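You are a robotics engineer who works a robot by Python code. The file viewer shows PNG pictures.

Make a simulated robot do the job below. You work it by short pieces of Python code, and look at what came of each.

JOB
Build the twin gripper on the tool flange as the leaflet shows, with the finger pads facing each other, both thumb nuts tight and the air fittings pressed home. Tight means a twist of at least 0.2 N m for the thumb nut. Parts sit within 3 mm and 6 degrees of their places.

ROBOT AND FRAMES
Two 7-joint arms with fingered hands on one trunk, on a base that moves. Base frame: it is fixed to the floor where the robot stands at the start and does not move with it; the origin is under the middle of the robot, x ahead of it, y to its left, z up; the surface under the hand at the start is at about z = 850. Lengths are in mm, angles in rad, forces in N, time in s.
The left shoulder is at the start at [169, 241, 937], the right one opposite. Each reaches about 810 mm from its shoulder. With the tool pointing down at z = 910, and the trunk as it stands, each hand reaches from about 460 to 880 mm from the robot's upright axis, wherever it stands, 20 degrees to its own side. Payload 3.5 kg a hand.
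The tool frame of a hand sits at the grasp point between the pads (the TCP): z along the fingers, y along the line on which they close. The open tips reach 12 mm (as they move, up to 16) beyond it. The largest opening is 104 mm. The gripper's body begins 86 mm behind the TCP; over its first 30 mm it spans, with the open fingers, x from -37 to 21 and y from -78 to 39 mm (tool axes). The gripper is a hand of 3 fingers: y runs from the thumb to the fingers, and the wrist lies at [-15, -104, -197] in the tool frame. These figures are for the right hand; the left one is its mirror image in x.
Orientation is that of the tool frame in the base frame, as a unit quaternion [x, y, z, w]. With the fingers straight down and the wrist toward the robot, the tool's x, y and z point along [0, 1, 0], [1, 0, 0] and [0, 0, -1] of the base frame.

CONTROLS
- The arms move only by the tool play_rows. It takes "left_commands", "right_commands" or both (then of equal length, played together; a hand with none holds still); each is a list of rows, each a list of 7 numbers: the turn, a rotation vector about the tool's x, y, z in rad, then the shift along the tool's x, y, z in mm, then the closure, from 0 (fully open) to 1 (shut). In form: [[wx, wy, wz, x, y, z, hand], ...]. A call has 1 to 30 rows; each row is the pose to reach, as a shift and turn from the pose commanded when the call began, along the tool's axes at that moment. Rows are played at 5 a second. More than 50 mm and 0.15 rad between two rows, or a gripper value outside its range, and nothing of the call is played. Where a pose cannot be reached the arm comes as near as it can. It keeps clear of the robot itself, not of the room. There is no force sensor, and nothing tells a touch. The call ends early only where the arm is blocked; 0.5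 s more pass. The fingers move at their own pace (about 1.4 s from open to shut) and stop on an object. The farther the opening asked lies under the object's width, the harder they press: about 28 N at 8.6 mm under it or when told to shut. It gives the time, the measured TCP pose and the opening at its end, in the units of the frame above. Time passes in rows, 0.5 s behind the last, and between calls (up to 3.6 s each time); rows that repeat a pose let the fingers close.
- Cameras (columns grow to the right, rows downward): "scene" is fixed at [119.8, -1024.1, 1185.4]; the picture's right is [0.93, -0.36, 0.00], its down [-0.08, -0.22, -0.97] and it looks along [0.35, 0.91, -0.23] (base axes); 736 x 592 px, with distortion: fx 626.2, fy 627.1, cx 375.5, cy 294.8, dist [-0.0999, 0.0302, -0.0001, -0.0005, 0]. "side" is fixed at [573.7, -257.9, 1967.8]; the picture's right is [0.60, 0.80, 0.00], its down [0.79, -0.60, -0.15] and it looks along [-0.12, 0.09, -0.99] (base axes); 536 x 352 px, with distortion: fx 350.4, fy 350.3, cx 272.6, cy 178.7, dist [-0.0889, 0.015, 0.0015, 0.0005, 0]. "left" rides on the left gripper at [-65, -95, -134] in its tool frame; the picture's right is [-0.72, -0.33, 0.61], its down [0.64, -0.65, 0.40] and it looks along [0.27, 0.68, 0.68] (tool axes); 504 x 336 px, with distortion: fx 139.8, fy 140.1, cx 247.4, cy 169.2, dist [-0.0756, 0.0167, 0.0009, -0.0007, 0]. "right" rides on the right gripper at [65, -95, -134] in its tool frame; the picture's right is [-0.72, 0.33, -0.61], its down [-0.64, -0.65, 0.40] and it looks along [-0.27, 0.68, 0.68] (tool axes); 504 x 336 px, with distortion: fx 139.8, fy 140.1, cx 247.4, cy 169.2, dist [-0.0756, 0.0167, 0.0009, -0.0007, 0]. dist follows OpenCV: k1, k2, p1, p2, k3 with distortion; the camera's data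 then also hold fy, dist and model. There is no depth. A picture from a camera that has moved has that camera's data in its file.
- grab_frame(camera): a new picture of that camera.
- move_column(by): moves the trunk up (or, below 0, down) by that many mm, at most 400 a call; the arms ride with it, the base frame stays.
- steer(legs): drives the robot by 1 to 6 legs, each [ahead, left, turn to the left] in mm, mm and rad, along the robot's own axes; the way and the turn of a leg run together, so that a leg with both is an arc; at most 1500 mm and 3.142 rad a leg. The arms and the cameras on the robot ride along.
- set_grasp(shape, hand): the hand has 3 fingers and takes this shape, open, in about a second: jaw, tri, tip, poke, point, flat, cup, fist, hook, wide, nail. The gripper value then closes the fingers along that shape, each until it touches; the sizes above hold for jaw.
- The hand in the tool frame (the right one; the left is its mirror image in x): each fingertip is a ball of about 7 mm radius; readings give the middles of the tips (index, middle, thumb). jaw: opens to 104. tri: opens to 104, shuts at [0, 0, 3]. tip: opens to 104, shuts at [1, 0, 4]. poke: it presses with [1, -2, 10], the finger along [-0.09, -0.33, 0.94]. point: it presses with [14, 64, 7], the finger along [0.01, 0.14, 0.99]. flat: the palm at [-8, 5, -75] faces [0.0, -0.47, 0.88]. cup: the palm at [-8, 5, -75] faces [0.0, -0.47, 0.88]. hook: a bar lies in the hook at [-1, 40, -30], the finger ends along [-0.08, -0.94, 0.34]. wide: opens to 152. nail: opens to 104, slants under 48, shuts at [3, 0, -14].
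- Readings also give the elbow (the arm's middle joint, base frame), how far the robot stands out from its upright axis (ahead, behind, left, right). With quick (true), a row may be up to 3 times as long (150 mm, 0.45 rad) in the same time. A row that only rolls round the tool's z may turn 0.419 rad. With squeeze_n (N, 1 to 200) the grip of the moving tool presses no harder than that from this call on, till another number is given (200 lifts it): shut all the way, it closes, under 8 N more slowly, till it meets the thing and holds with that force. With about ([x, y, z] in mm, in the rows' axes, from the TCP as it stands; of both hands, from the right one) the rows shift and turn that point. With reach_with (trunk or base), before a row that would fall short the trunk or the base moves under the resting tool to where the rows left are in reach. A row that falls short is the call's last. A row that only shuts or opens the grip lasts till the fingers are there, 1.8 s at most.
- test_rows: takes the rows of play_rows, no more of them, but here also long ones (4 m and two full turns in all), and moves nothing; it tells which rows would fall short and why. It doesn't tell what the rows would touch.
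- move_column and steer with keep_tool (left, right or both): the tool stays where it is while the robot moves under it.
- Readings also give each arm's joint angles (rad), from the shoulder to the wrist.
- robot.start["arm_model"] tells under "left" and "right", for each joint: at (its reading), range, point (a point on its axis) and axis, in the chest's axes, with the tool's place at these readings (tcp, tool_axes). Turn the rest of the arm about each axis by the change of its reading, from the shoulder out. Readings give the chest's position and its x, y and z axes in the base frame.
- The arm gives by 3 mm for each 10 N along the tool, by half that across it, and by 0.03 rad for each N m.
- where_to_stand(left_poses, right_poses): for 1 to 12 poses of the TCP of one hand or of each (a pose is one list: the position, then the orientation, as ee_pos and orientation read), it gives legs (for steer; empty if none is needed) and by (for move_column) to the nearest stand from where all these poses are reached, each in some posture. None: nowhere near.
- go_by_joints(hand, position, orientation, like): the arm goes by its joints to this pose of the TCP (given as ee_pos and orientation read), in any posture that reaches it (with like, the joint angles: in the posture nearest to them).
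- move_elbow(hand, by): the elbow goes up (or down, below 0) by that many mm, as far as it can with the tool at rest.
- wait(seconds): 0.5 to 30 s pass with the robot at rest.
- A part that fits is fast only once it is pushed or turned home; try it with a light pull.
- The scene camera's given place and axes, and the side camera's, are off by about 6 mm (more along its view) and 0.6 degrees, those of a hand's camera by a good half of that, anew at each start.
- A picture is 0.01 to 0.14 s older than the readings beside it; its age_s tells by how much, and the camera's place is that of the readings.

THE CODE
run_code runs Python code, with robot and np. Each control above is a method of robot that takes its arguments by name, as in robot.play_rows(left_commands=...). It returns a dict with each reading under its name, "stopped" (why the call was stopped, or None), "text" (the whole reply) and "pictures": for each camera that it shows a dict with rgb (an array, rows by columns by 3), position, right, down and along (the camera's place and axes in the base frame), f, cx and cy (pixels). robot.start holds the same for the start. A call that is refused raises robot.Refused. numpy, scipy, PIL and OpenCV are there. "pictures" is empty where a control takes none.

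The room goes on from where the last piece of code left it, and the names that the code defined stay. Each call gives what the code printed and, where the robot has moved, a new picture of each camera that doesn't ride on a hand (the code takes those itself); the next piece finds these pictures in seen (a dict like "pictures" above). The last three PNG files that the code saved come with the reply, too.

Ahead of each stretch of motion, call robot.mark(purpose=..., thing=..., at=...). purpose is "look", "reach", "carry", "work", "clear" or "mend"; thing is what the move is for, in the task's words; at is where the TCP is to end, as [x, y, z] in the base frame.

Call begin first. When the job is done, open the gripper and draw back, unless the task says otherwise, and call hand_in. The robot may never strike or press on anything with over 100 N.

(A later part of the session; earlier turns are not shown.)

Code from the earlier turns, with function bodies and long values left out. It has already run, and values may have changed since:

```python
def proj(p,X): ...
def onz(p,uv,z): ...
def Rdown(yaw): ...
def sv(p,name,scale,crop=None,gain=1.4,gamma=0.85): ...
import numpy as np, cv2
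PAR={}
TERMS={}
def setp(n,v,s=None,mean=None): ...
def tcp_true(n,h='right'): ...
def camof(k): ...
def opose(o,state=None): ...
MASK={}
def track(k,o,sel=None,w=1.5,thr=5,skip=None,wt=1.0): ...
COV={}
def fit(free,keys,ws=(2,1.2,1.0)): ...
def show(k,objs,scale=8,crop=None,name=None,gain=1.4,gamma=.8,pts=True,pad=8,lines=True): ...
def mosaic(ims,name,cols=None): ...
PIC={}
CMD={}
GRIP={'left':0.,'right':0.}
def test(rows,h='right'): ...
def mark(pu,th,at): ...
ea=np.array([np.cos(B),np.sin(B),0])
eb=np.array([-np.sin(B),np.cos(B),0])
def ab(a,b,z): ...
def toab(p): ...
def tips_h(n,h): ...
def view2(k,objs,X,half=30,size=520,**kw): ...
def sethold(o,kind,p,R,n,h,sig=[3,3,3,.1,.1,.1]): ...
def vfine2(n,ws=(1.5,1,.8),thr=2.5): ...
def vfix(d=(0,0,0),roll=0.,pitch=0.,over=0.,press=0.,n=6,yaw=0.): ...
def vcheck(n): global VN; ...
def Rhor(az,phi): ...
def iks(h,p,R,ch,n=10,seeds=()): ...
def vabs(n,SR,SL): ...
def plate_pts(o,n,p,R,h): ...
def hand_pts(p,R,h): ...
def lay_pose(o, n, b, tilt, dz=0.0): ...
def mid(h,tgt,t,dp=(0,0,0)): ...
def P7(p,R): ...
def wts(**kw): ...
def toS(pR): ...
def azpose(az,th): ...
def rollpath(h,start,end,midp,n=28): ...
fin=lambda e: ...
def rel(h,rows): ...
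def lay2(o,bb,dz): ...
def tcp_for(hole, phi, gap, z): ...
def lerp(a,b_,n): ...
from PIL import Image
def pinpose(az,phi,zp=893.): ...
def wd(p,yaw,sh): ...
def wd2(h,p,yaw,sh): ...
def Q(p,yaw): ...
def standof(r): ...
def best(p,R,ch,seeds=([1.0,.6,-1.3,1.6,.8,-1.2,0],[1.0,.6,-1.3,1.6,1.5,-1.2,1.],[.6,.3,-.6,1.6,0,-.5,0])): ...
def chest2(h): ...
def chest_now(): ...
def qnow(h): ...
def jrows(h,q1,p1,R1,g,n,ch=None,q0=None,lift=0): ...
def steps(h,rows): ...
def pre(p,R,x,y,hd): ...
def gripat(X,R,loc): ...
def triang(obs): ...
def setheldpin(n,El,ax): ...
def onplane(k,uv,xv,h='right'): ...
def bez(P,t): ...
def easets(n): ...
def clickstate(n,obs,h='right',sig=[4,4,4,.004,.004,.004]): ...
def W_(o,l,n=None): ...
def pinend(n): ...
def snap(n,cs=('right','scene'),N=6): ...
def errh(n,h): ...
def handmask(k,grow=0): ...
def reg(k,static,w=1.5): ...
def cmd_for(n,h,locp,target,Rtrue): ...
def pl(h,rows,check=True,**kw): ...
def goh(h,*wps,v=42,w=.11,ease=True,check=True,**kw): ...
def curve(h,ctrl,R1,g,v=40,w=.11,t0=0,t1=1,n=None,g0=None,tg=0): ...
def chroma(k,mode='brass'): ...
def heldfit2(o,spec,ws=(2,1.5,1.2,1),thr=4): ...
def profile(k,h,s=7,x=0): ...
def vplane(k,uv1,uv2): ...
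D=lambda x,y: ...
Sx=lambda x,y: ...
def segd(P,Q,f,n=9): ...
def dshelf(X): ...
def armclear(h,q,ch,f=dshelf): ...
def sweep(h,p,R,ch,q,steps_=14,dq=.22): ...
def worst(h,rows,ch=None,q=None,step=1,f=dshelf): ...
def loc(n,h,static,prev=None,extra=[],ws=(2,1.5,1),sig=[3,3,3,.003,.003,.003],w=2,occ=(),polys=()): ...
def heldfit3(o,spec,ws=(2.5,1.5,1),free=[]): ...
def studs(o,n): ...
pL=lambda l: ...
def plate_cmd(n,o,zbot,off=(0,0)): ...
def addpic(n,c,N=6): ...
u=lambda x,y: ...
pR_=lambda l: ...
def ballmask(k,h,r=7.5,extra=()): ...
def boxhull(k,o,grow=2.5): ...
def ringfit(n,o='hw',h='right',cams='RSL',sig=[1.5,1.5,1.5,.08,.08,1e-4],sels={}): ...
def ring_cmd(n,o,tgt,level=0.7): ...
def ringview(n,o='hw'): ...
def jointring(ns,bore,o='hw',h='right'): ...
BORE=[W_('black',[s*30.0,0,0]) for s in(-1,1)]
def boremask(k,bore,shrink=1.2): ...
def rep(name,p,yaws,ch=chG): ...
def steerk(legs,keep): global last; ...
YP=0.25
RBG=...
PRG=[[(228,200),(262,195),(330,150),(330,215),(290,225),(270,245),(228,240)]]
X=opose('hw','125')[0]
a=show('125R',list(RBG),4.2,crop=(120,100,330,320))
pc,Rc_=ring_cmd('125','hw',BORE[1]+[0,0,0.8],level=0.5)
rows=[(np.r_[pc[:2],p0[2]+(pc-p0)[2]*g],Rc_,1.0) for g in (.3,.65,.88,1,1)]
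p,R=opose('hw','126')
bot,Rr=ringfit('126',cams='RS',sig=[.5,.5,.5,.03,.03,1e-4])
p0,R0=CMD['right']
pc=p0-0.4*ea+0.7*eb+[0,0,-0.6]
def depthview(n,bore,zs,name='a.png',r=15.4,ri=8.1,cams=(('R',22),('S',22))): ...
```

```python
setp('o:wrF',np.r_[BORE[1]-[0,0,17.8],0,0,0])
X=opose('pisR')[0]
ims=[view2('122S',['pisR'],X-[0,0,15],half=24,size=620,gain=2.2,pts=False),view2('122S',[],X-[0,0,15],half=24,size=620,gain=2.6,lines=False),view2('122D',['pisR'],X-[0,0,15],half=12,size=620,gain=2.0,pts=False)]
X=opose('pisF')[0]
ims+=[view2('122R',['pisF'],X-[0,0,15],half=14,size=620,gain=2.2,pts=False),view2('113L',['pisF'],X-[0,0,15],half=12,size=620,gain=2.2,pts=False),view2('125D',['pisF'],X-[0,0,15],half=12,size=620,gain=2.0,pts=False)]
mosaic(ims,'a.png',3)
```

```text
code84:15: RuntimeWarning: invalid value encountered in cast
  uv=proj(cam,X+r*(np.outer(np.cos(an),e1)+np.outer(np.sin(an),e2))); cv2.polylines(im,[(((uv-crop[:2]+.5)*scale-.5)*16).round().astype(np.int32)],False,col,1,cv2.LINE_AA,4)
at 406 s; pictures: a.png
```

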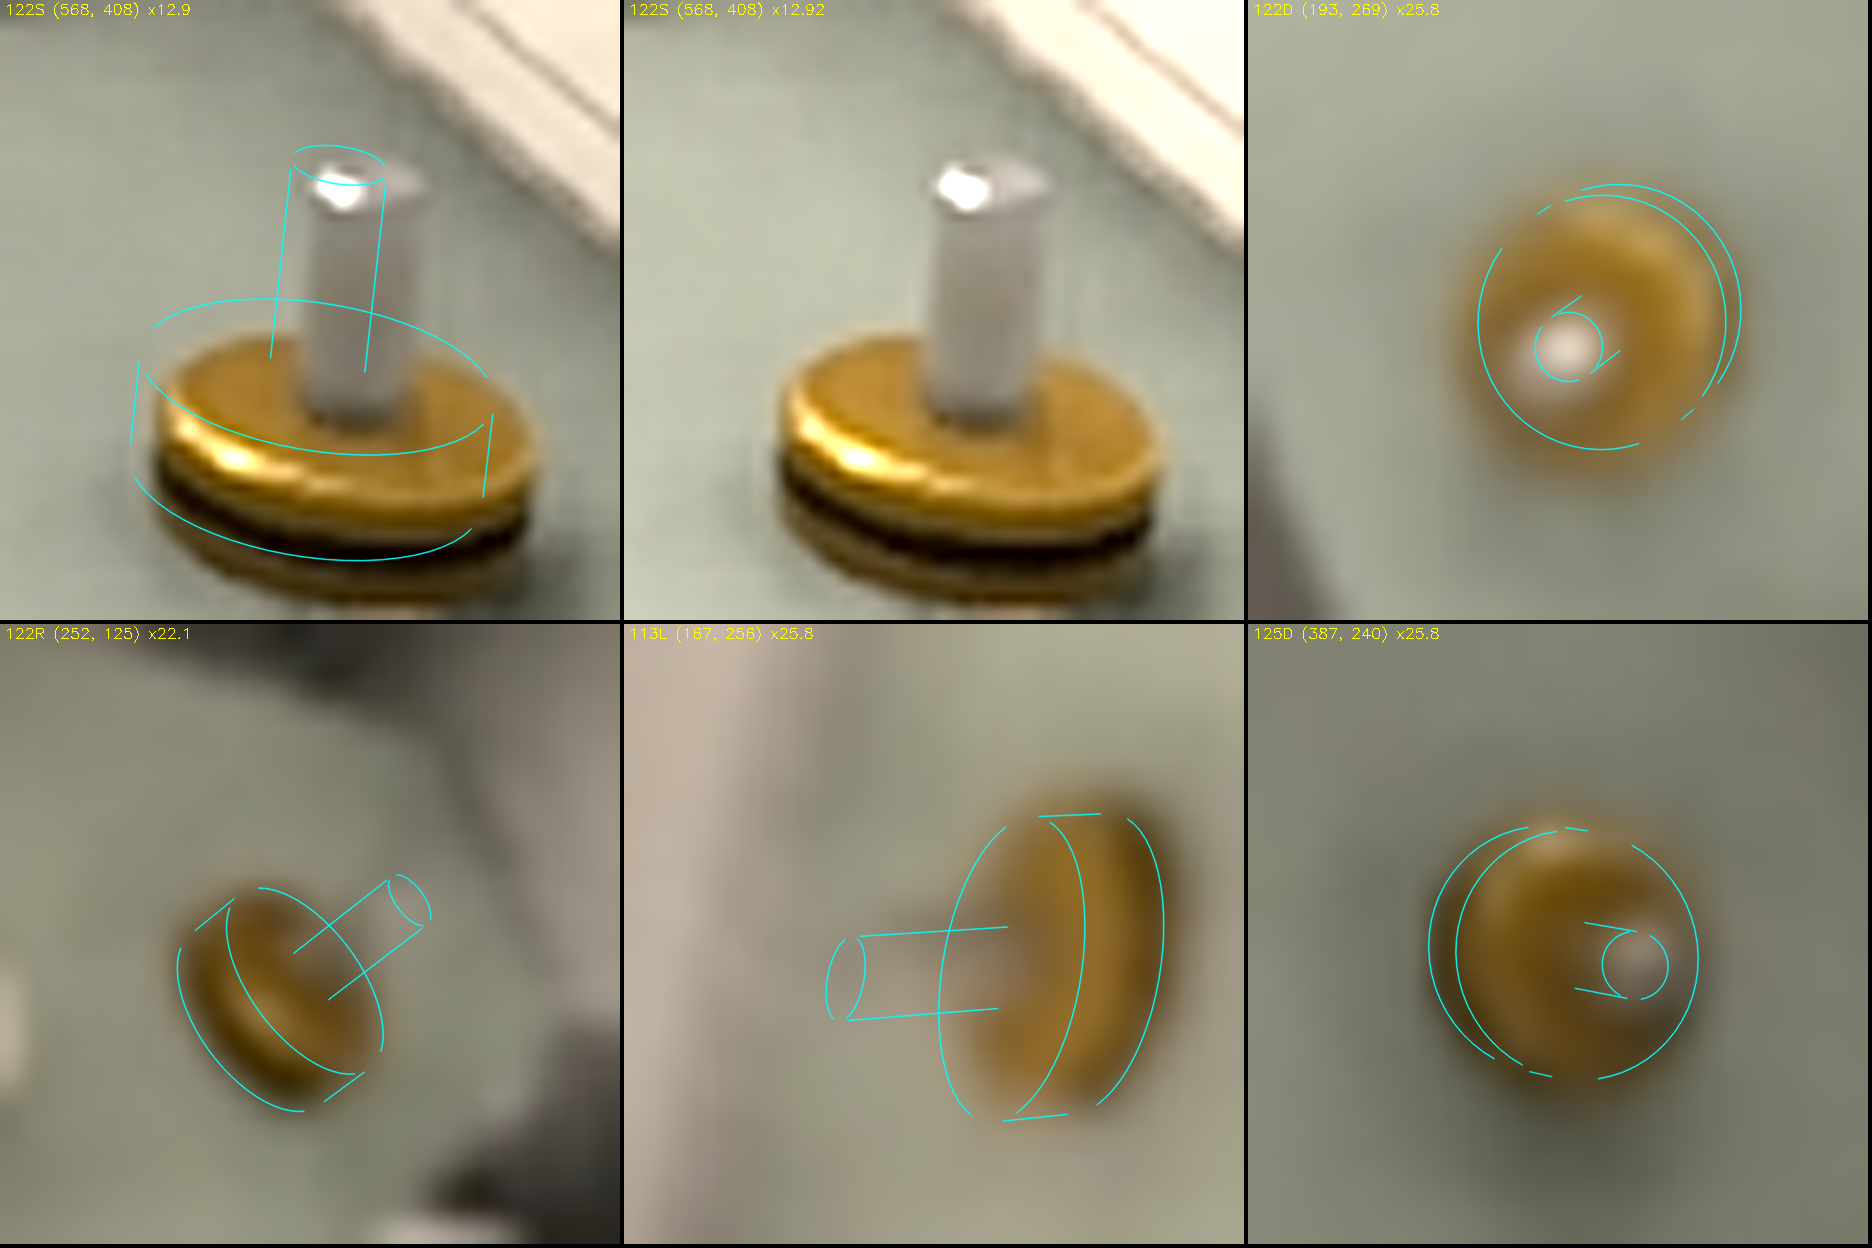

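```python
setp('d:piston',[15.6,10,4.6,32],[.6,1,.6,1.5])
for k in [k for k in TERMS if k[1] in('pisR','pisF')]: del TERMS[k]
setp('o:pisR',[582,-524,885.2,0,0,0],[3,3,.7,1e-4,1e-4,1e-4])
for k in ('122S','122D'): MASK.pop(k,None)
track('122S','pisR',sel='os|obn|otf|rs|rtf',w=2.5); track('122D','pisR',sel='otf|obn',w=2)
fit(['o:pisR','d:piston'],[('122S','pisR'),('122D','pisR')],ws=(2.5,2,1.5,1))
print(PAR['o:pisR'],PAR['d:piston'],COV['d:piston'])
setp('o:pisF',[876,11.5,853.8+PAR['d:piston'][3],0,0,0],[3,3,.7,1e-4,1e-4,1e-4])
ks=['122R','125D','121D','113D']
for k in ks: MASK.pop(k,None); track(k,'pisF',sel='otf|obn|os',w=2)
fit(['o:pisF'],[(k,'pisF') for k in ks],ws=(2,1.5,1)); print(PAR['o:pisF'],toab(PAR['o:pisF'][:3]))
X=opose('pisR')[0]
ims=[view2('122S',['pisR'],X-[0,0,18],half=24,size=620,gain=2.2),view2('122D',['pisR'],X-[0,0,15],half=12,size=620,gain=2.0)]
X=opose('pisF')[0]
ims+=[view2('122R',['pisF'],X-[0,0,15],half=14,size=620,gain=2.2)]
mosaic(ims,'a.png',3)
chN=chest_now()
rep('pisF',X-[0,0,4],[0,.2,.4,.6,.8],chN)
```

```text
[ 581.434 -525.023  885.464    0.       0.       0.   ] [15.986 10.028  4.704 32.462] [0.139 0.266 0.17  0.341]
[877.484  11.089 886.519   0.      0.      0.   ] [855.  197.5 886.5]
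pisF 0.0:d524 m1.07 c25 | 0.2:d535 m0.98 c47 | 0.4:d549 m0.85 c52 | 0.6:d566 m0.64 c47 | 0.8:d585 --
at 406 s; pictures: a.png
```

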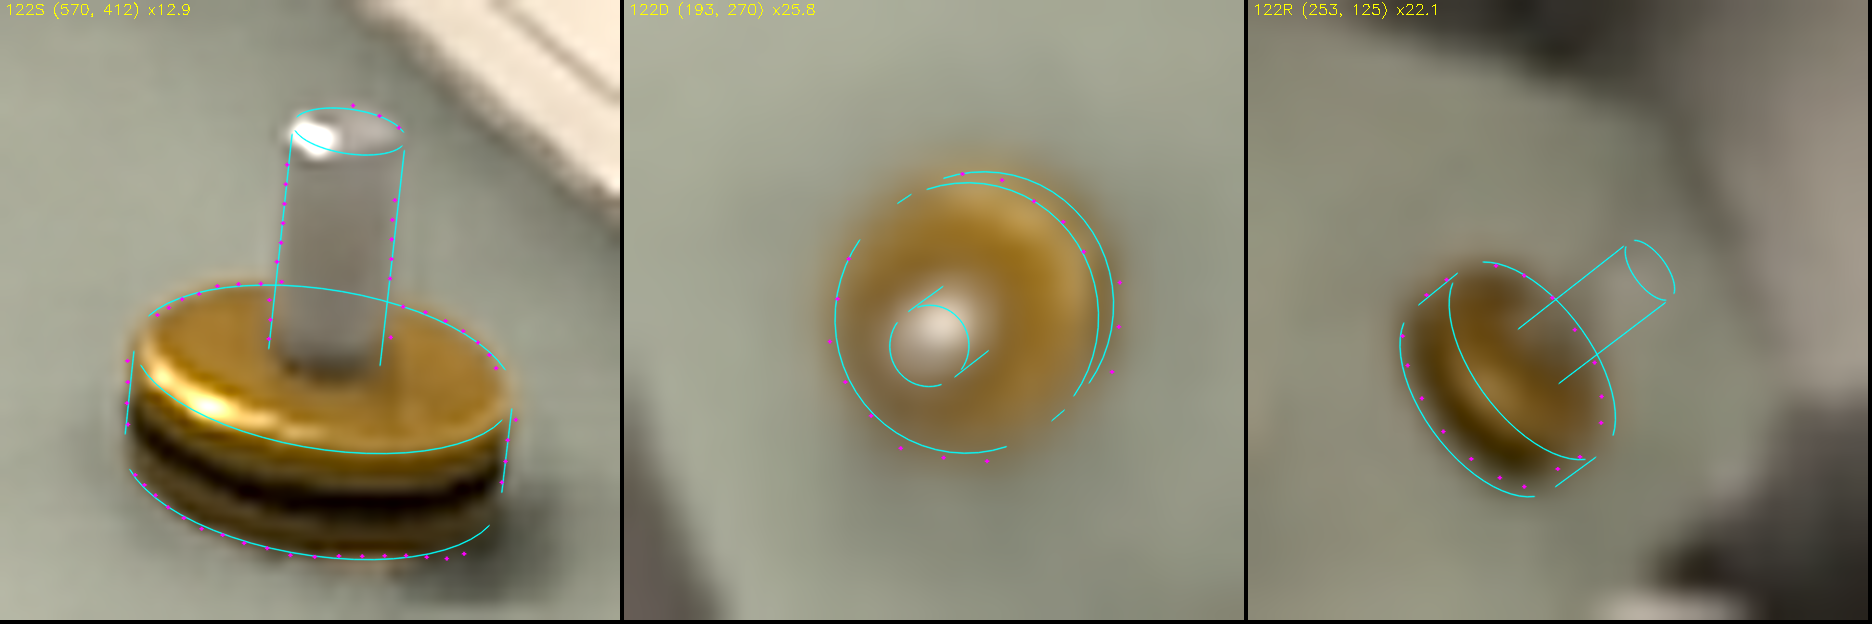

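```python
Xp=opose('pisF')[0]; YW=0.3
hv=ab(826,180,925)
rows=curve('right',[CMD['right'][0]+[0,0,75],ab(520,-20,1000),ab(700,110,960),hv],YW,0.6,v=42)
print(len(rows),steps('right',rows),test(rows),worst('right',rows[-5:]))
print([toab(r[0]).round(0).tolist() for r in rows])
mark('reach','piston',hv)
pl('right',rows)
last=robot.set_grasp(shape='tri',hand='right'); GRIP['right']=0
snap('128',('right','scene','side'))
FO=['pisF','f3','nutL','nutR']
mosaic([show('128R',FO,4.5,crop=(90,90,300,290),pts=False),view2('128D',['black','wrF','wrR'],BORE[1],half=30,size=900,gain=2,pts=False,lines=False)],'a.png')
```

```text
14 (np.float64(39.13381510325732), np.float64(0.004324871170372379)) True [(-81, 136, 0), (-84, 116, 0), (-83, 96, 0), (-76, 76, 0), (-70, 67, 0)]
[[420.0, -56.0, 938.0], [444.0, -45.0, 966.0], [478.0, -28.0, 976.0], [512.0, -10.0, 980.0], [546.0, 10.0, 979.0], [580.0, 30.0, 976.0], [613.0, 50.0, 972.0], [646.0, 70.0, 967.0], [679.0, 91.0, 961.0], [711.0, 111.0, 954.0], [744.0, 131.0, 946.0], [777.0, 151.0, 938.0], [809.0, 171.0, 930.0], [826.0, 180.0, 925.0]]
t=409.7 stop=None pos=[841.6   4.  927.5] yaw=0.305 tilt=[ 0.002 -0.001] gap=41.4 tips=[[2.1, 28.0, -14.3], [-9.5, -3.8, -46.6], [0.7, -27.3, -14.8]]
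  q=[0.283, 1.009, 0.192, 1.286, 1.018, -1.11, -0.166] elbow=[471.5, -61.3, 1091.1] chest=[162.0, 339.2, 1242.2] base=[129.5, 321.2, 0.5]
  read-cmd=[-3.8  3.9  2.5] rot=[-0.001 -0.002  0.005]
  TEXT: right joints allow a turn about the tool's z of: [2.094, -0.698]
at 417 s; pictures: scene, side, a.png
```

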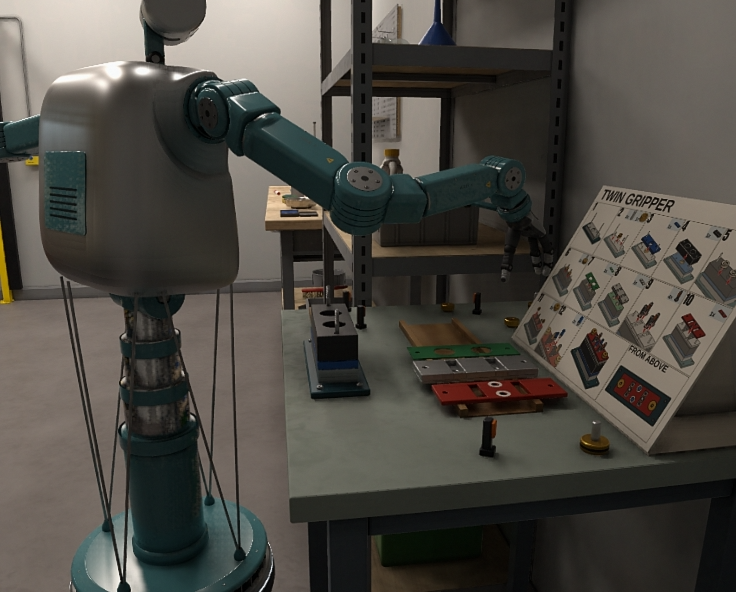

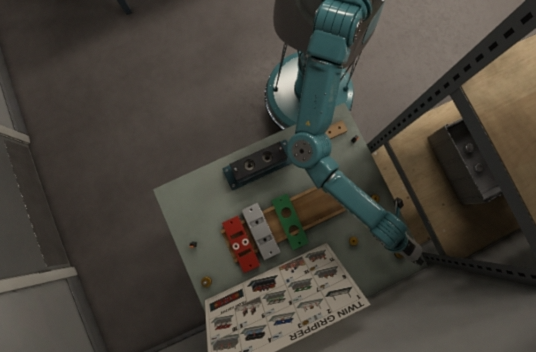

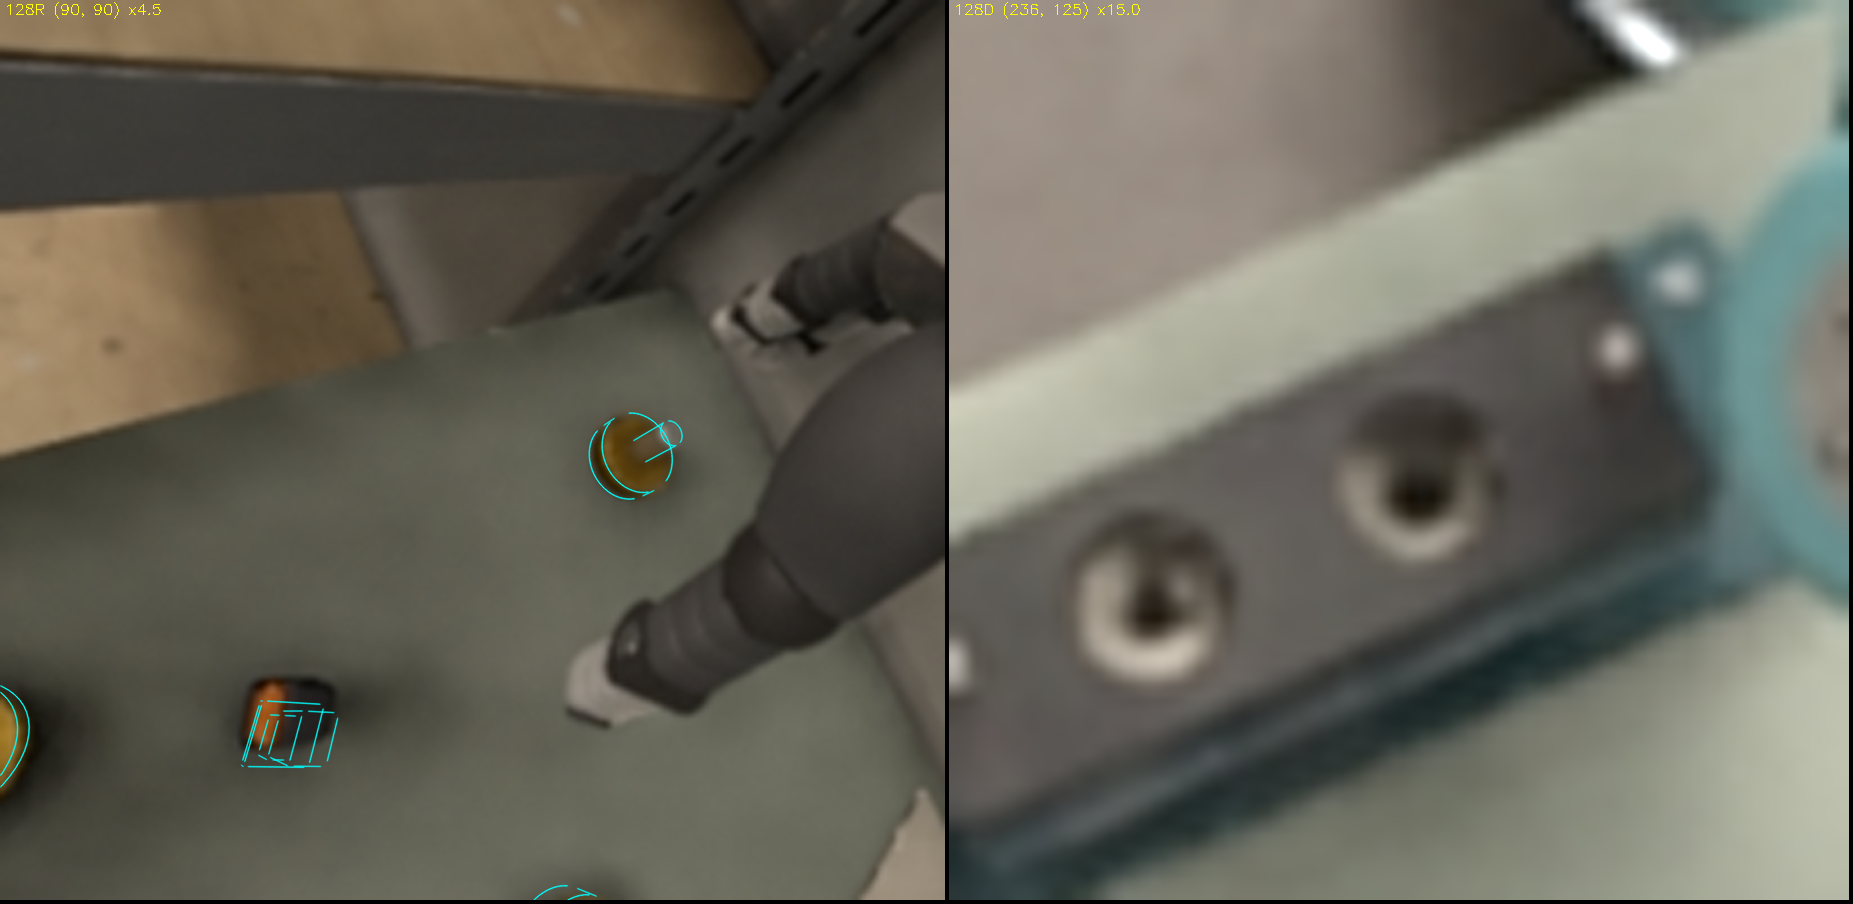

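```python
print(last['text'][-900:]); print(last['stopped'])
setp('n:128:right',PAR['n:123:right'],[2,2,2,.003,.003,.003])
handmask('128R')
for k in [k for k in TERMS if k[1] in('pisF','nutL','nutR')]: del TERMS[k]
keys=[]
for k in ['128R','122R','125D','121D']: track(k,'pisF',sel='otf|obn|os'+('|rt|rs' if k=='128R' else ''),w=2); keys.append((k,'pisF'))
for k,sel in (('128R','ot|in'),('123R','ot|os|in'),('122S','otf|os'),('122D','ot')): track(k,'nutL',sel=sel,w=3); keys.append((k,'nutL'))
setp('o:nutR',PAR['o:nutR'],[2,2,.7,1e-4,1e-4,1e-4])
for k,sel in (('128R','ot|in'),('123R','ot|in'),('122S','otf|os'),('122D','ot')): track(k,'nutR',sel=sel,w=3); keys.append((k,'nutR'))
fit(['o:pisF','o:nutL','o:nutR','n:128:right'],keys,ws=(3,2,1.5,1))
print(PAR['o:pisF'],PAR['o:nutL'],PAR['o:nutR'],errh('128','right'),COV['n:128:right'])
print([toab(t).round(0) for t in tips_h('128','right')])
a=show('128R',['pisF','nutL','nutR'],3.3,crop=(30,60,330,336)); Xp=opose('pisF')[0]
mosaic([a,view2('128R',['pisF'],Xp-[0,0,15],half=22,size=900,gain=2)],'a.png')
cam=camof('128R'); print(toab(onz(cam,np.array([[90+680/4.5,90+290/4.5],[90+775/4.5,90+450/4.5],[90+920/4.5,90+770/4.5]]),853.5)[0]),toab(onz(cam,np.array([[90+775/4.5,90+450/4.5]]),853.5)[0]))
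```

```text
time: 410.6
left_ee_pos: [201.3, 793.4, 999.9]
left_orientation: [0.757, 0.653, 0.0, 0.002]
left_finger_gap: 70.1
left_shape: jaw
left_fingertips: [[-6.6, 41.0, 3.9], [10.7, 42.2, 4.4], [0.2, -42.6, 2.5]]
left_joint angles: [2.005, 2.082, -1.967, 2.381, 1.616, -1.009, -0.382]
left_elbow: [-169.3, 746.4, 1188.3]
right_ee_pos: [841.6, 4.5, 927.3]
right_orientation: [0.591, 0.806, 0.001, 0.001]
right_finger_gap: 97.0
right_shape: tri
right_fingertips: [[8.0, 59.5, 1.7], [-9.1, 54.7, 4.6], [-0.1, -57.4, 2.1]]
right_joint angles: [0.281, 1.009, 0.194, 1.288, 1.018, -1.108, -0.166]
right_elbow: [471.5, -61.3, 1091.1]
trunk travel left (down, up): [-336.0, 418.0]
robot x, y, heading: [129.6, 321.3, 0.5]
stands out: [543.0, 240.0, 582.0, 667.0]
chest position: [162.1, 339.3, 1242.2]
chest axes: [[0.8718, 0.4795, -0.1001], [-0.482, 0.8762, 0.0], [0.0877, 0.0482, 0.995]]
None
[879.009  11.445 886.148   0.      0.      0.   ] [696.483  57.269 866.559   0.      0.      0.   ] [758.567 -83.21  866.749   0.      0.      0.   ] [-4.542  4.77   5.181] [0.23  0.288 0.324 0.003 0.003 0.001]
[array([868., 220., 928.]), array([873., 203., 926.]), array([771., 155., 928.])]
[933.4 261.6 853.5] [940.6 168.8 853.5]
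at 417 s; pictures: a.png
```

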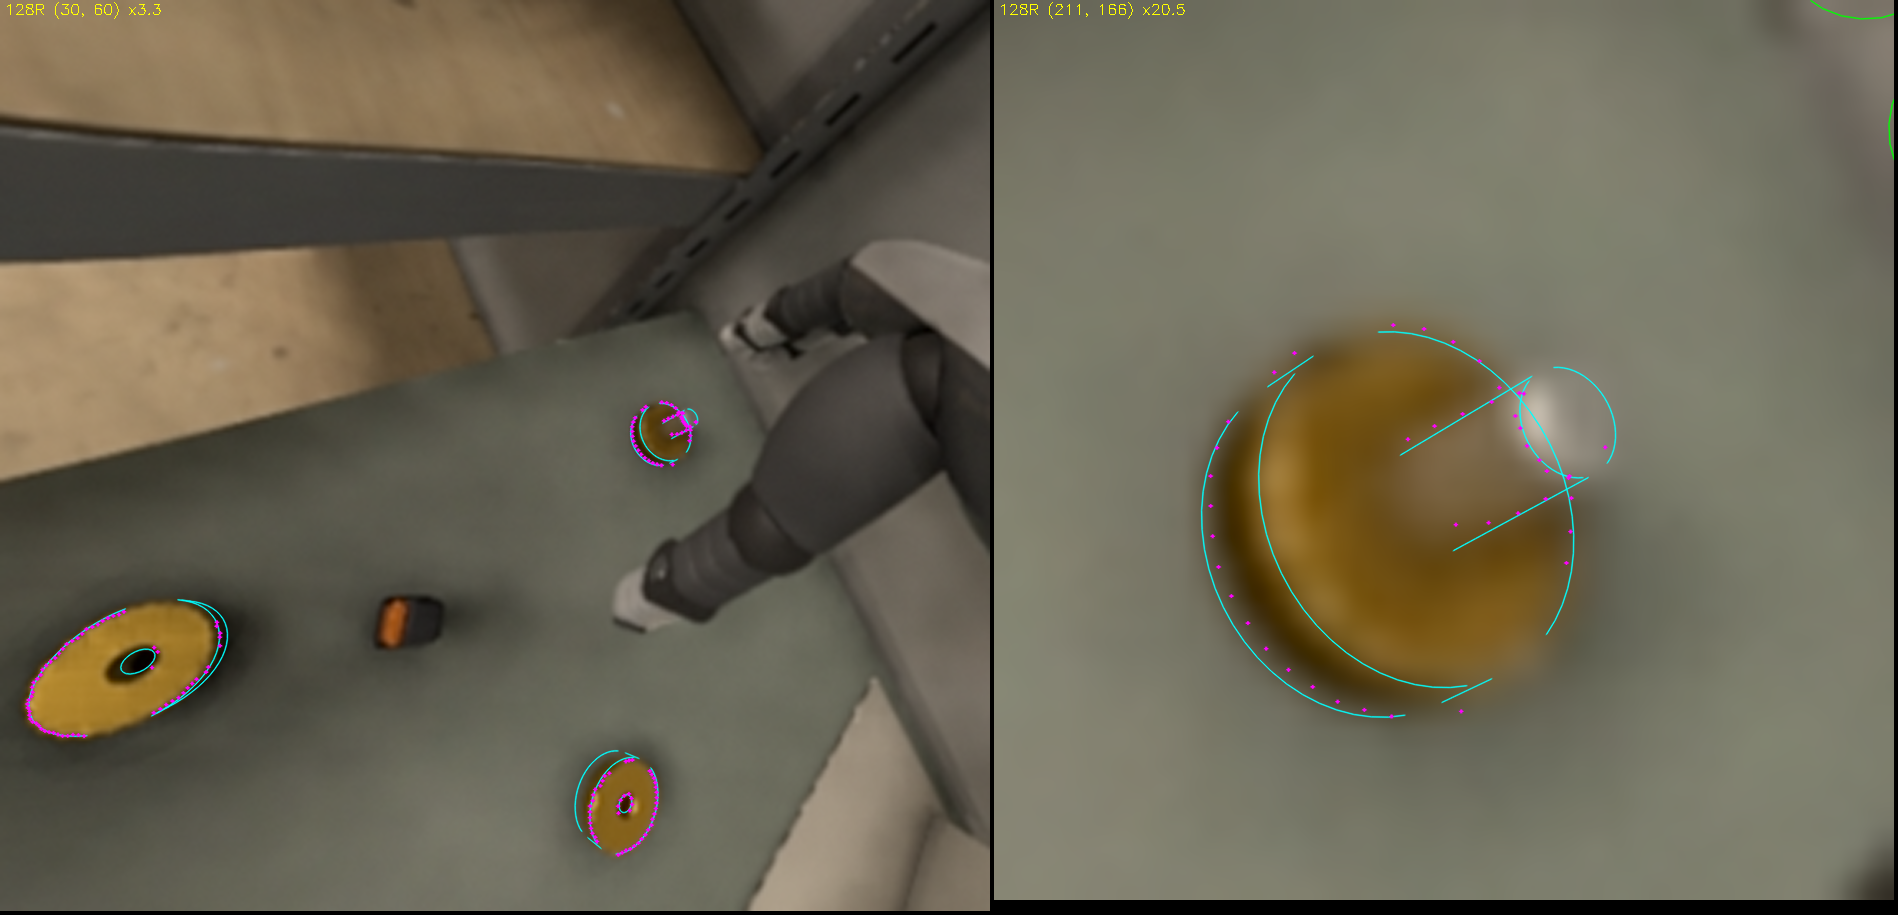

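```python
setp('d:piston',[15.7,10,4.6,32.3],[.3,.3,.2,.3])
pc,Rc_=cmd_for('128','right',[-.3,1,-3.0],Xp,Rdown(YW))
rows=curve('right',[np.r_[pc[:2],CMD['right'][0][2]],pc+[0,0,25],pc],Rc_,0.72,n=7)
print(steps('right',rows),test(rows))
mark('reach','piston',pc)
pl('right',rows,squeeze_n=8)
snap('129',('right',))
setp('n:129:right',PAR['n:128:right'],[2,2,2,.003,.003,.003]); handmask('129R')
track('129R','pisF',sel='otf|obn|os|rt',w=2.5); track('129R','nutL',sel='ot|in',w=3); track('129R','nutR',sel='ot|in',w=3)
fit(['n:129:right'],[('129R',o) for o in('pisF','nutL','nutR')],ws=(3,2,1.5,1))
tp,tR=tcp_true('129'); print('rod top in tool',tR.T@(Xp-tp),errh('129','right'),COV['n:129:right'])
mosaic([show('129R',['pisF','nutL','nutR'],3.3,crop=(30,60,330,336)),view2('129R',['pisF'],Xp-[0,0,10],half=35,size=900,gain=2)],'a.png')
```

```text
(np.float64(11.887626495392805), np.float64(0.0007230811266435563)) True
t=421.7 stop=None pos=[879.1  10.1 880.4] yaw=0.307 tilt=[ 0.004 -0.011] gap=29.5 tips=[[9.3, 22.3, 4.2], [-9.1, 21.0, 3.9], [-0.4, -20.5, 3.3]]
  q=[0.559, 0.901, 0.021, 0.942, 0.969, -0.993, -0.354] elbow=[504.6, -18.8, 1084.3] chest=[162.1, 339.3, 1242.2] base=[129.6, 321.3, 0.5]
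  read-cmd=[-3.4  3.4  2.4] rot=[-0.007 -0.004  0.009]
  TEXT: right joints allow a turn about the tool's z of: [1.745, -0.349]
rod top in tool [ 0.079  2.104 -2.361] [-5.479  4.058  5.822] [0.742 0.245 1.047 0.003 0.003 0.003]
at 422 s; pictures: scene, side, a.png
```

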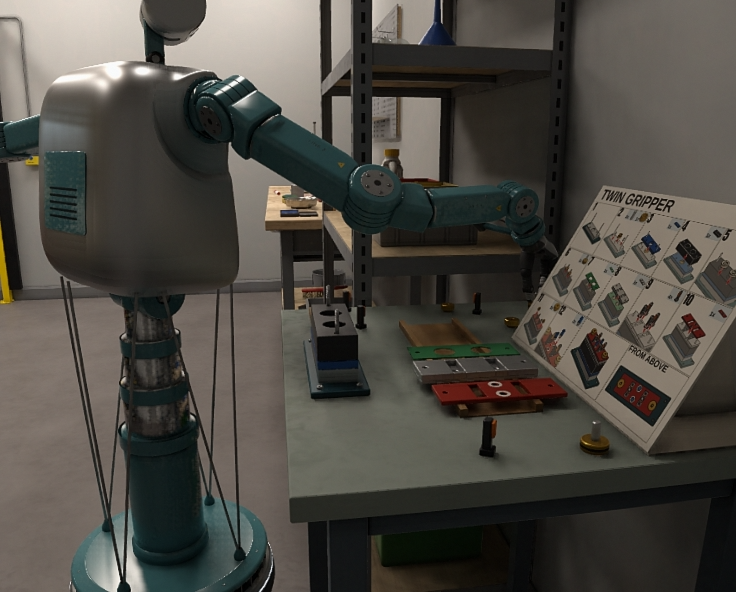

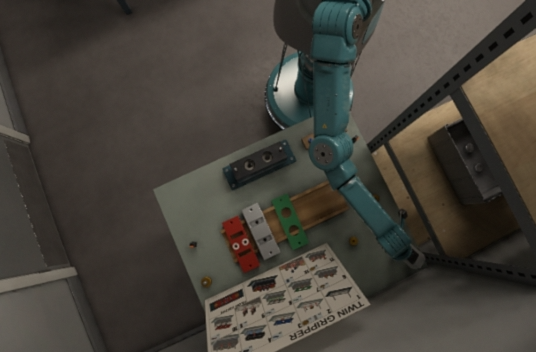

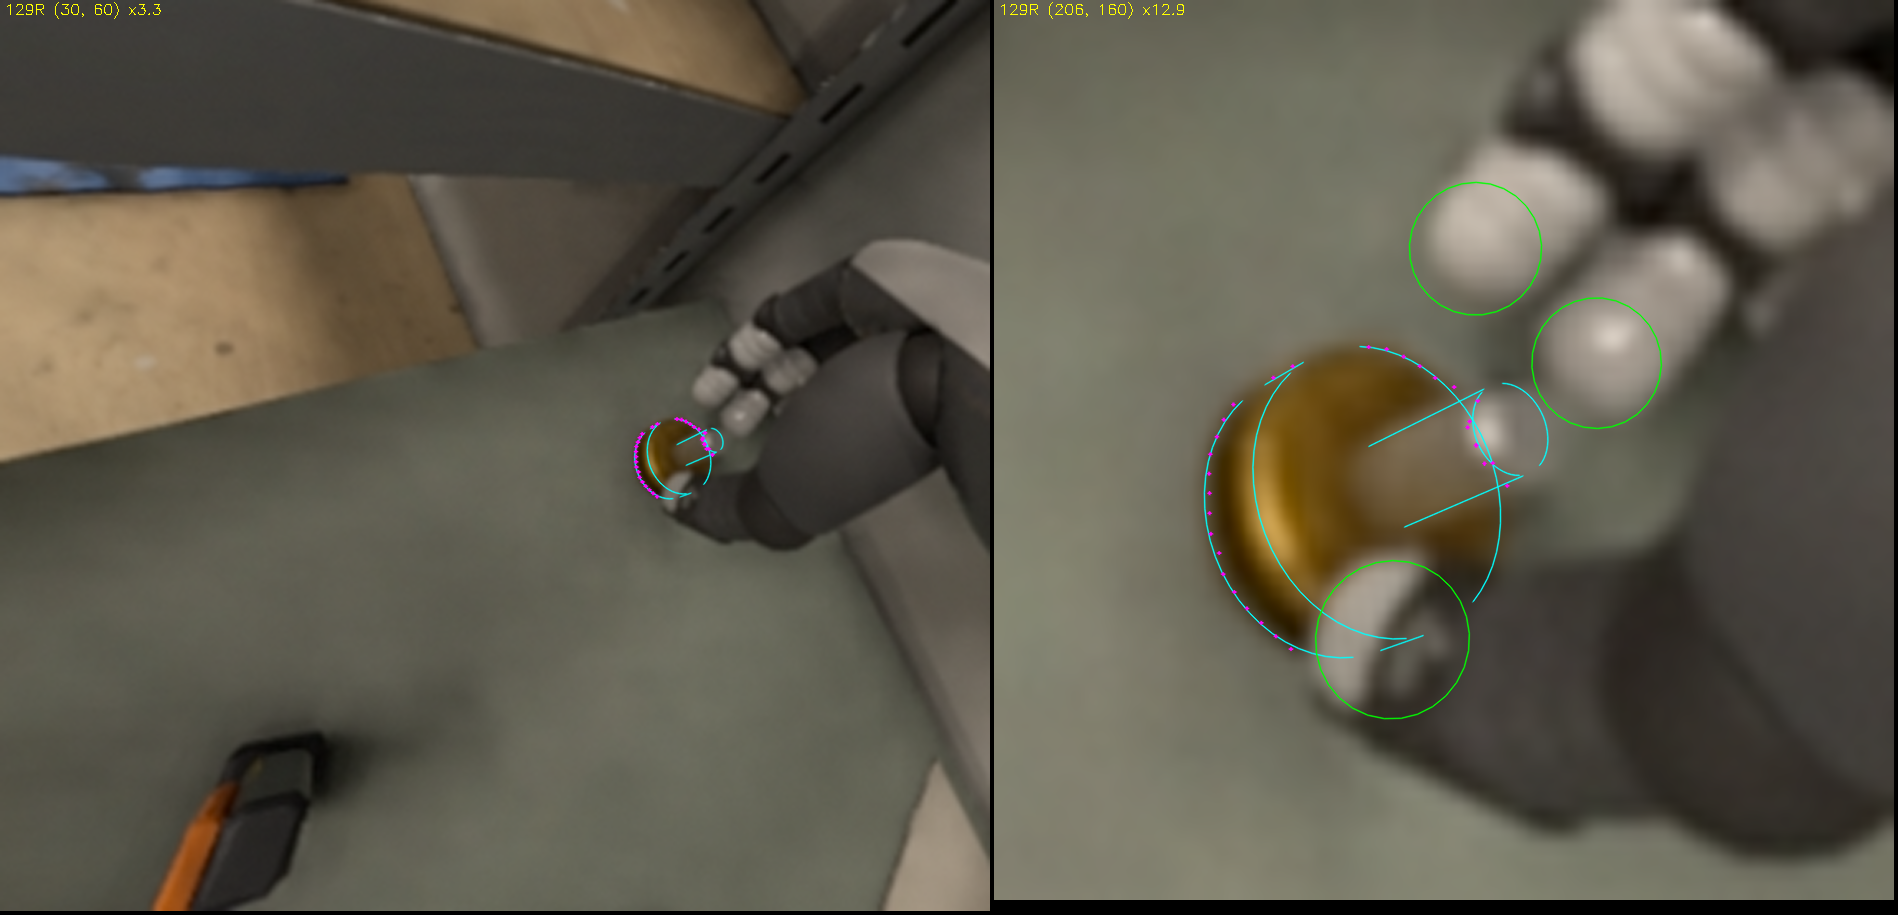

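```python
pc,Rc_=cmd_for('129','right',[0,1.8,-6.5],Xp,Rdown(YW))
mark('reach','piston',pc)
pl('right',[(pc,Rc_,.72),(pc,Rc_,1.0)],squeeze_n=8)
mark('carry','piston',pc+[0,0,25])
pl('right',[(pc+[0,0,z],Rc_,1.0) for z in (4,12,25)],squeeze_n=8)
snap('130',('right',)); setp('n:130:right',PAR['n:129:right'],[2,2,2,.003,.003,.003])
tp,tR=tcp_true('130'); sethold('hq','piston',tp+tR@[0,1.8,-6.5],np.eye(3),'130','right',sig=[1.5,1.5,1.5,.15,.15,1e-4])
mosaic([view2('130R',['hq'],tp+tR@[0,0,8],half=35,size=900,gain=2),view2('130R',[],tp+tR@[0,0,8],half=35,size=900,gain=2,lines=False)],'a.png')
```

```text
t=424.0 stop=None pos=[880.2   9.3 875.1] yaw=0.301 tilt=[ 0.    -0.003] gap=2.8 tips=[[9.3, 6.8, 4.8], [-8.6, 5.3, 2.9], [-0.6, -10.3, 3.1]]
  q=[0.564, 0.895, 0.021, 0.925, 0.972, -0.986, -0.361] elbow=[505.1, -15.7, 1082.8] chest=[162.2, 339.3, 1242.2] base=[129.6, 321.2, 0.5]
  read-cmd=[-2.6  2.4  1.3] rot=[-0.006 -0.001  0.007]
  TEXT: right joints allow a turn about the tool's z of: [1.745, -0.349]
t=425.0 stop=None pos=[881.3   9.6 901.1] yaw=0.301 tilt=[ 0.    -0.003] gap=1.7 tips=[[9.3, 6.8, 4.8], [-8.6, 5.3, 2.9], [-0.6, -10.3, 3.1]]
  q=[0.564, 0.925, 0.026, 0.99, 0.967, -1.042, -0.312] elbow=[506.8, -22.0, 1092.4] chest=[162.3, 339.3, 1242.2] base=[129.6, 321.3, 0.5]
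  read-cmd=[-1.5  2.7  2.3] rot=[-0.006 -0.001  0.007]
  TEXT: right joints allow a turn about the tool's z of: [1.745, -0.349]
at 425 s; pictures: scene, side, a.png
```

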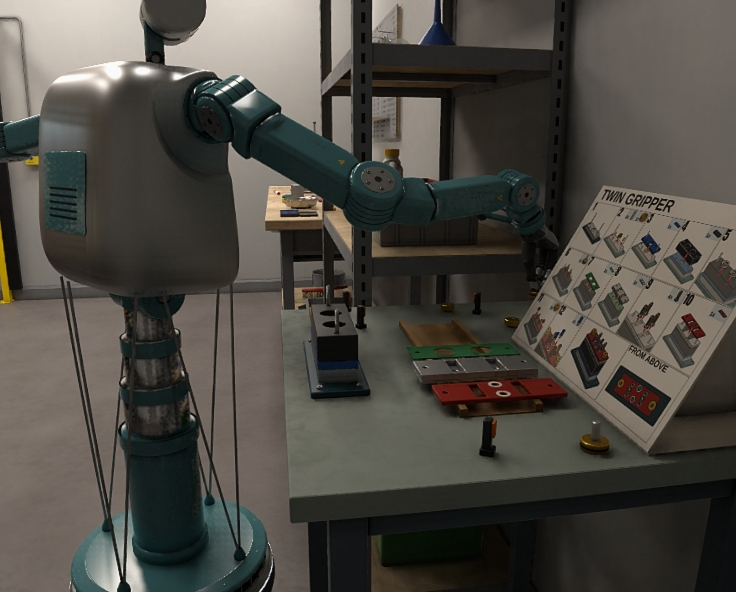

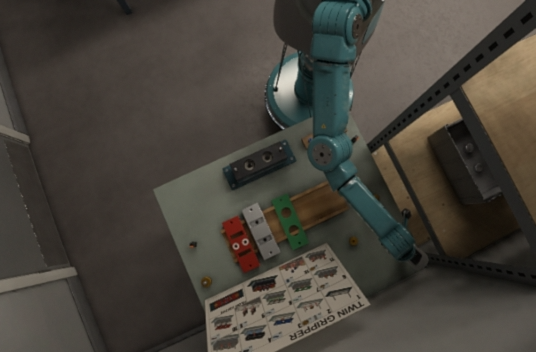

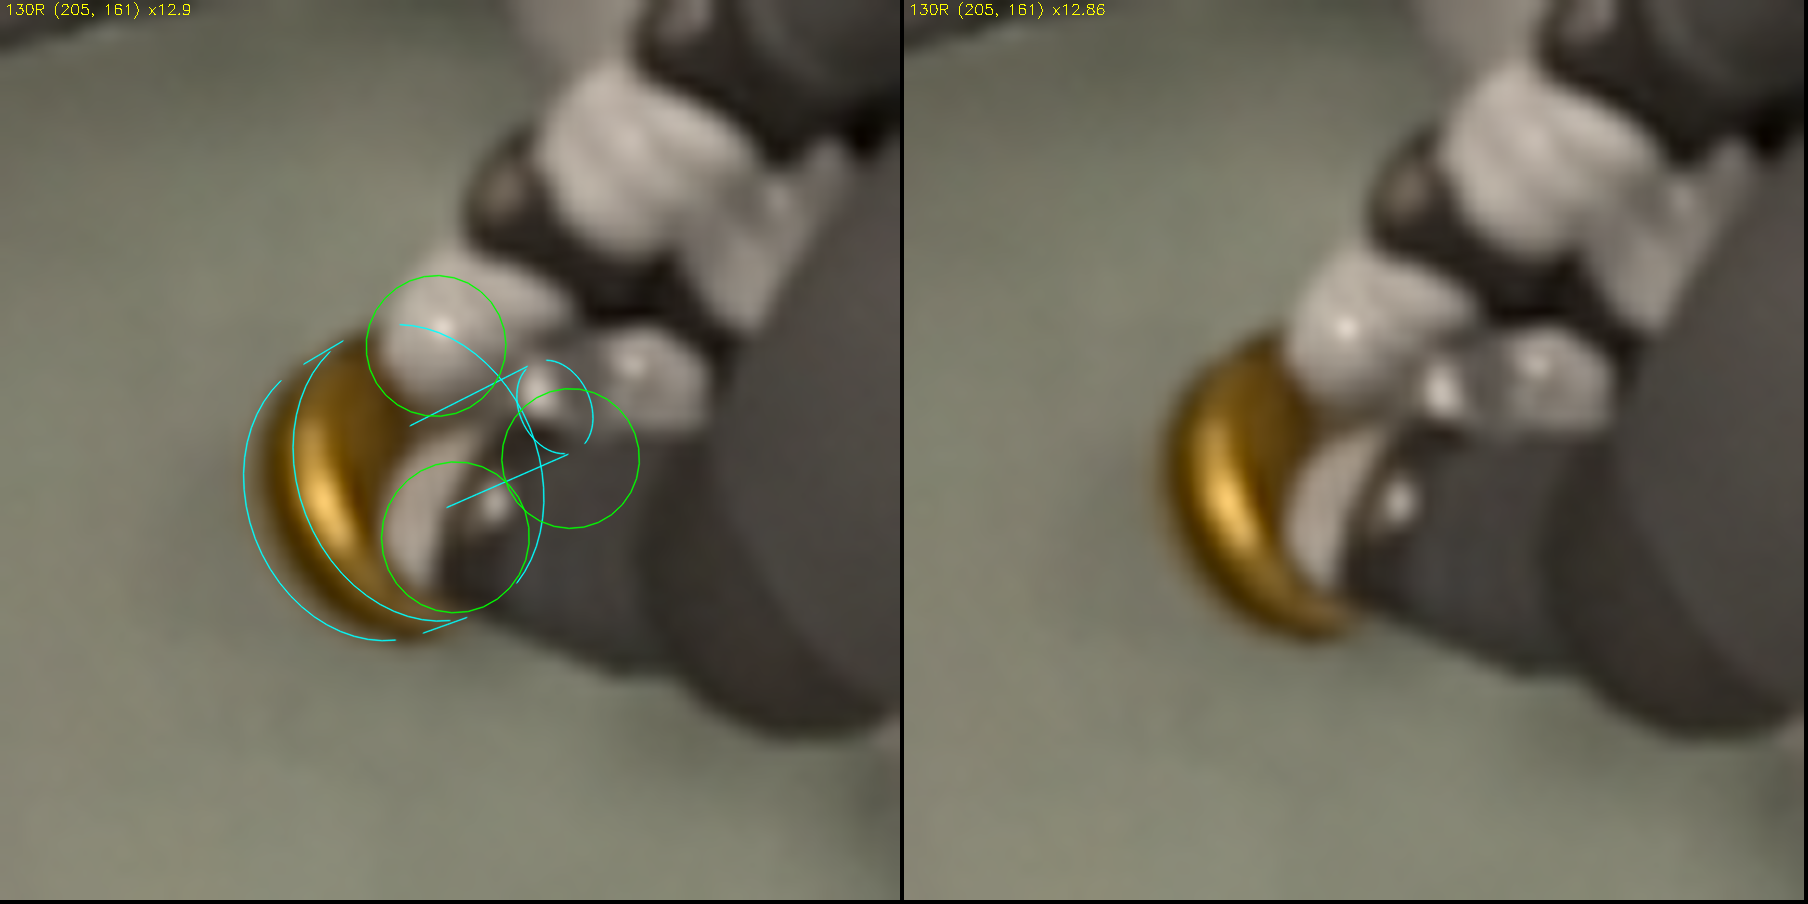

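```python
pc,Rc_=cmd_for('125','right',[0,2,26],BORE[1]+[0,0,10],Rdown(YP))
rows=curve('right',[CMD['right'][0]+[-10,0,70],ab(660,70,1000),ab(450,-45,1015),pc],Rc_,1.0,v=34,w=.09)
print(len(rows),steps('right',rows),test(rows))
print([toab(r[0]).round(0).tolist() for r in rows])
mark('carry','piston',pc)
pl('right',rows,squeeze_n=8)
snap('131',('right','scene'))
PRT=[[(225,175),(262,160),(330,150),(330,215),(290,225),(270,235),(228,225)]]
loc('131','right',RBG,prev='125',occ=['hq'],polys=PRT,w=2.5,ws=(2.5,2,1.5,1))
X=opose('hq','131')[0]-[0,0,20]
mosaic([view2('131S',['hq','black'],X,half=28,size=900,gain=2.2,pts=False),view2('131R',['hq','black'],X,half=35,size=900,gain=2,pts=False)],'a.png')
```

```text
18 (np.float64(32.1075973715657), np.float64(0.002901654039262516)) True
[[856.0, 192.0, 914.0], [835.0, 180.0, 934.0], [810.0, 165.0, 948.0], [784.0, 150.0, 959.0], [758.0, 134.0, 967.0], [730.0, 118.0, 974.0], [703.0, 101.0, 980.0], [676.0, 85.0, 984.0], [648.0, 69.0, 988.0], [621.0, 53.0, 991.0], [593.0, 37.0, 993.0], [565.0, 22.0, 994.0], [537.0, 6.0, 995.0], [509.0, -9.0, 994.0], [480.0, -24.0, 991.0], [452.0, -39.0, 986.0], [425.0, -52.0, 975.0], [414.0, -56.0, 965.0]]
t=429.0 stop=None pos=[ 390.7 -143.1  965.9] yaw=0.258 tilt=[-0.001  0.006] gap=1.6 tips=[[9.3, 6.8, 4.8], [-8.6, 4.1, 2.9], [-0.6, -8.8, 2.0]]
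  q=[-0.733, 0.033, 1.744, 2.129, 1.496, -1.656, -0.799] elbow=[114.4, -6.1, 1042.7] chest=[162.5, 338.5, 1242.8] base=[129.6, 321.3, 0.5]
  read-cmd=[-1.6  0.1  1.2] rot=[-0.004 -0.005  0.013]
  TEXT: right joints allow a turn about the tool's z of: [0.873, -1.745]
true 131 right [ 389.14 -141.7   966.31] true-cmd [-3.13  1.5   1.6 ] [-0.007 -0.006  0.009] n [-0.788  1.15   1.241 -0.003 -0.001 -0.003] sd [0.14 0.11 0.13]
at 429 s; pictures: scene, side, a.png
```

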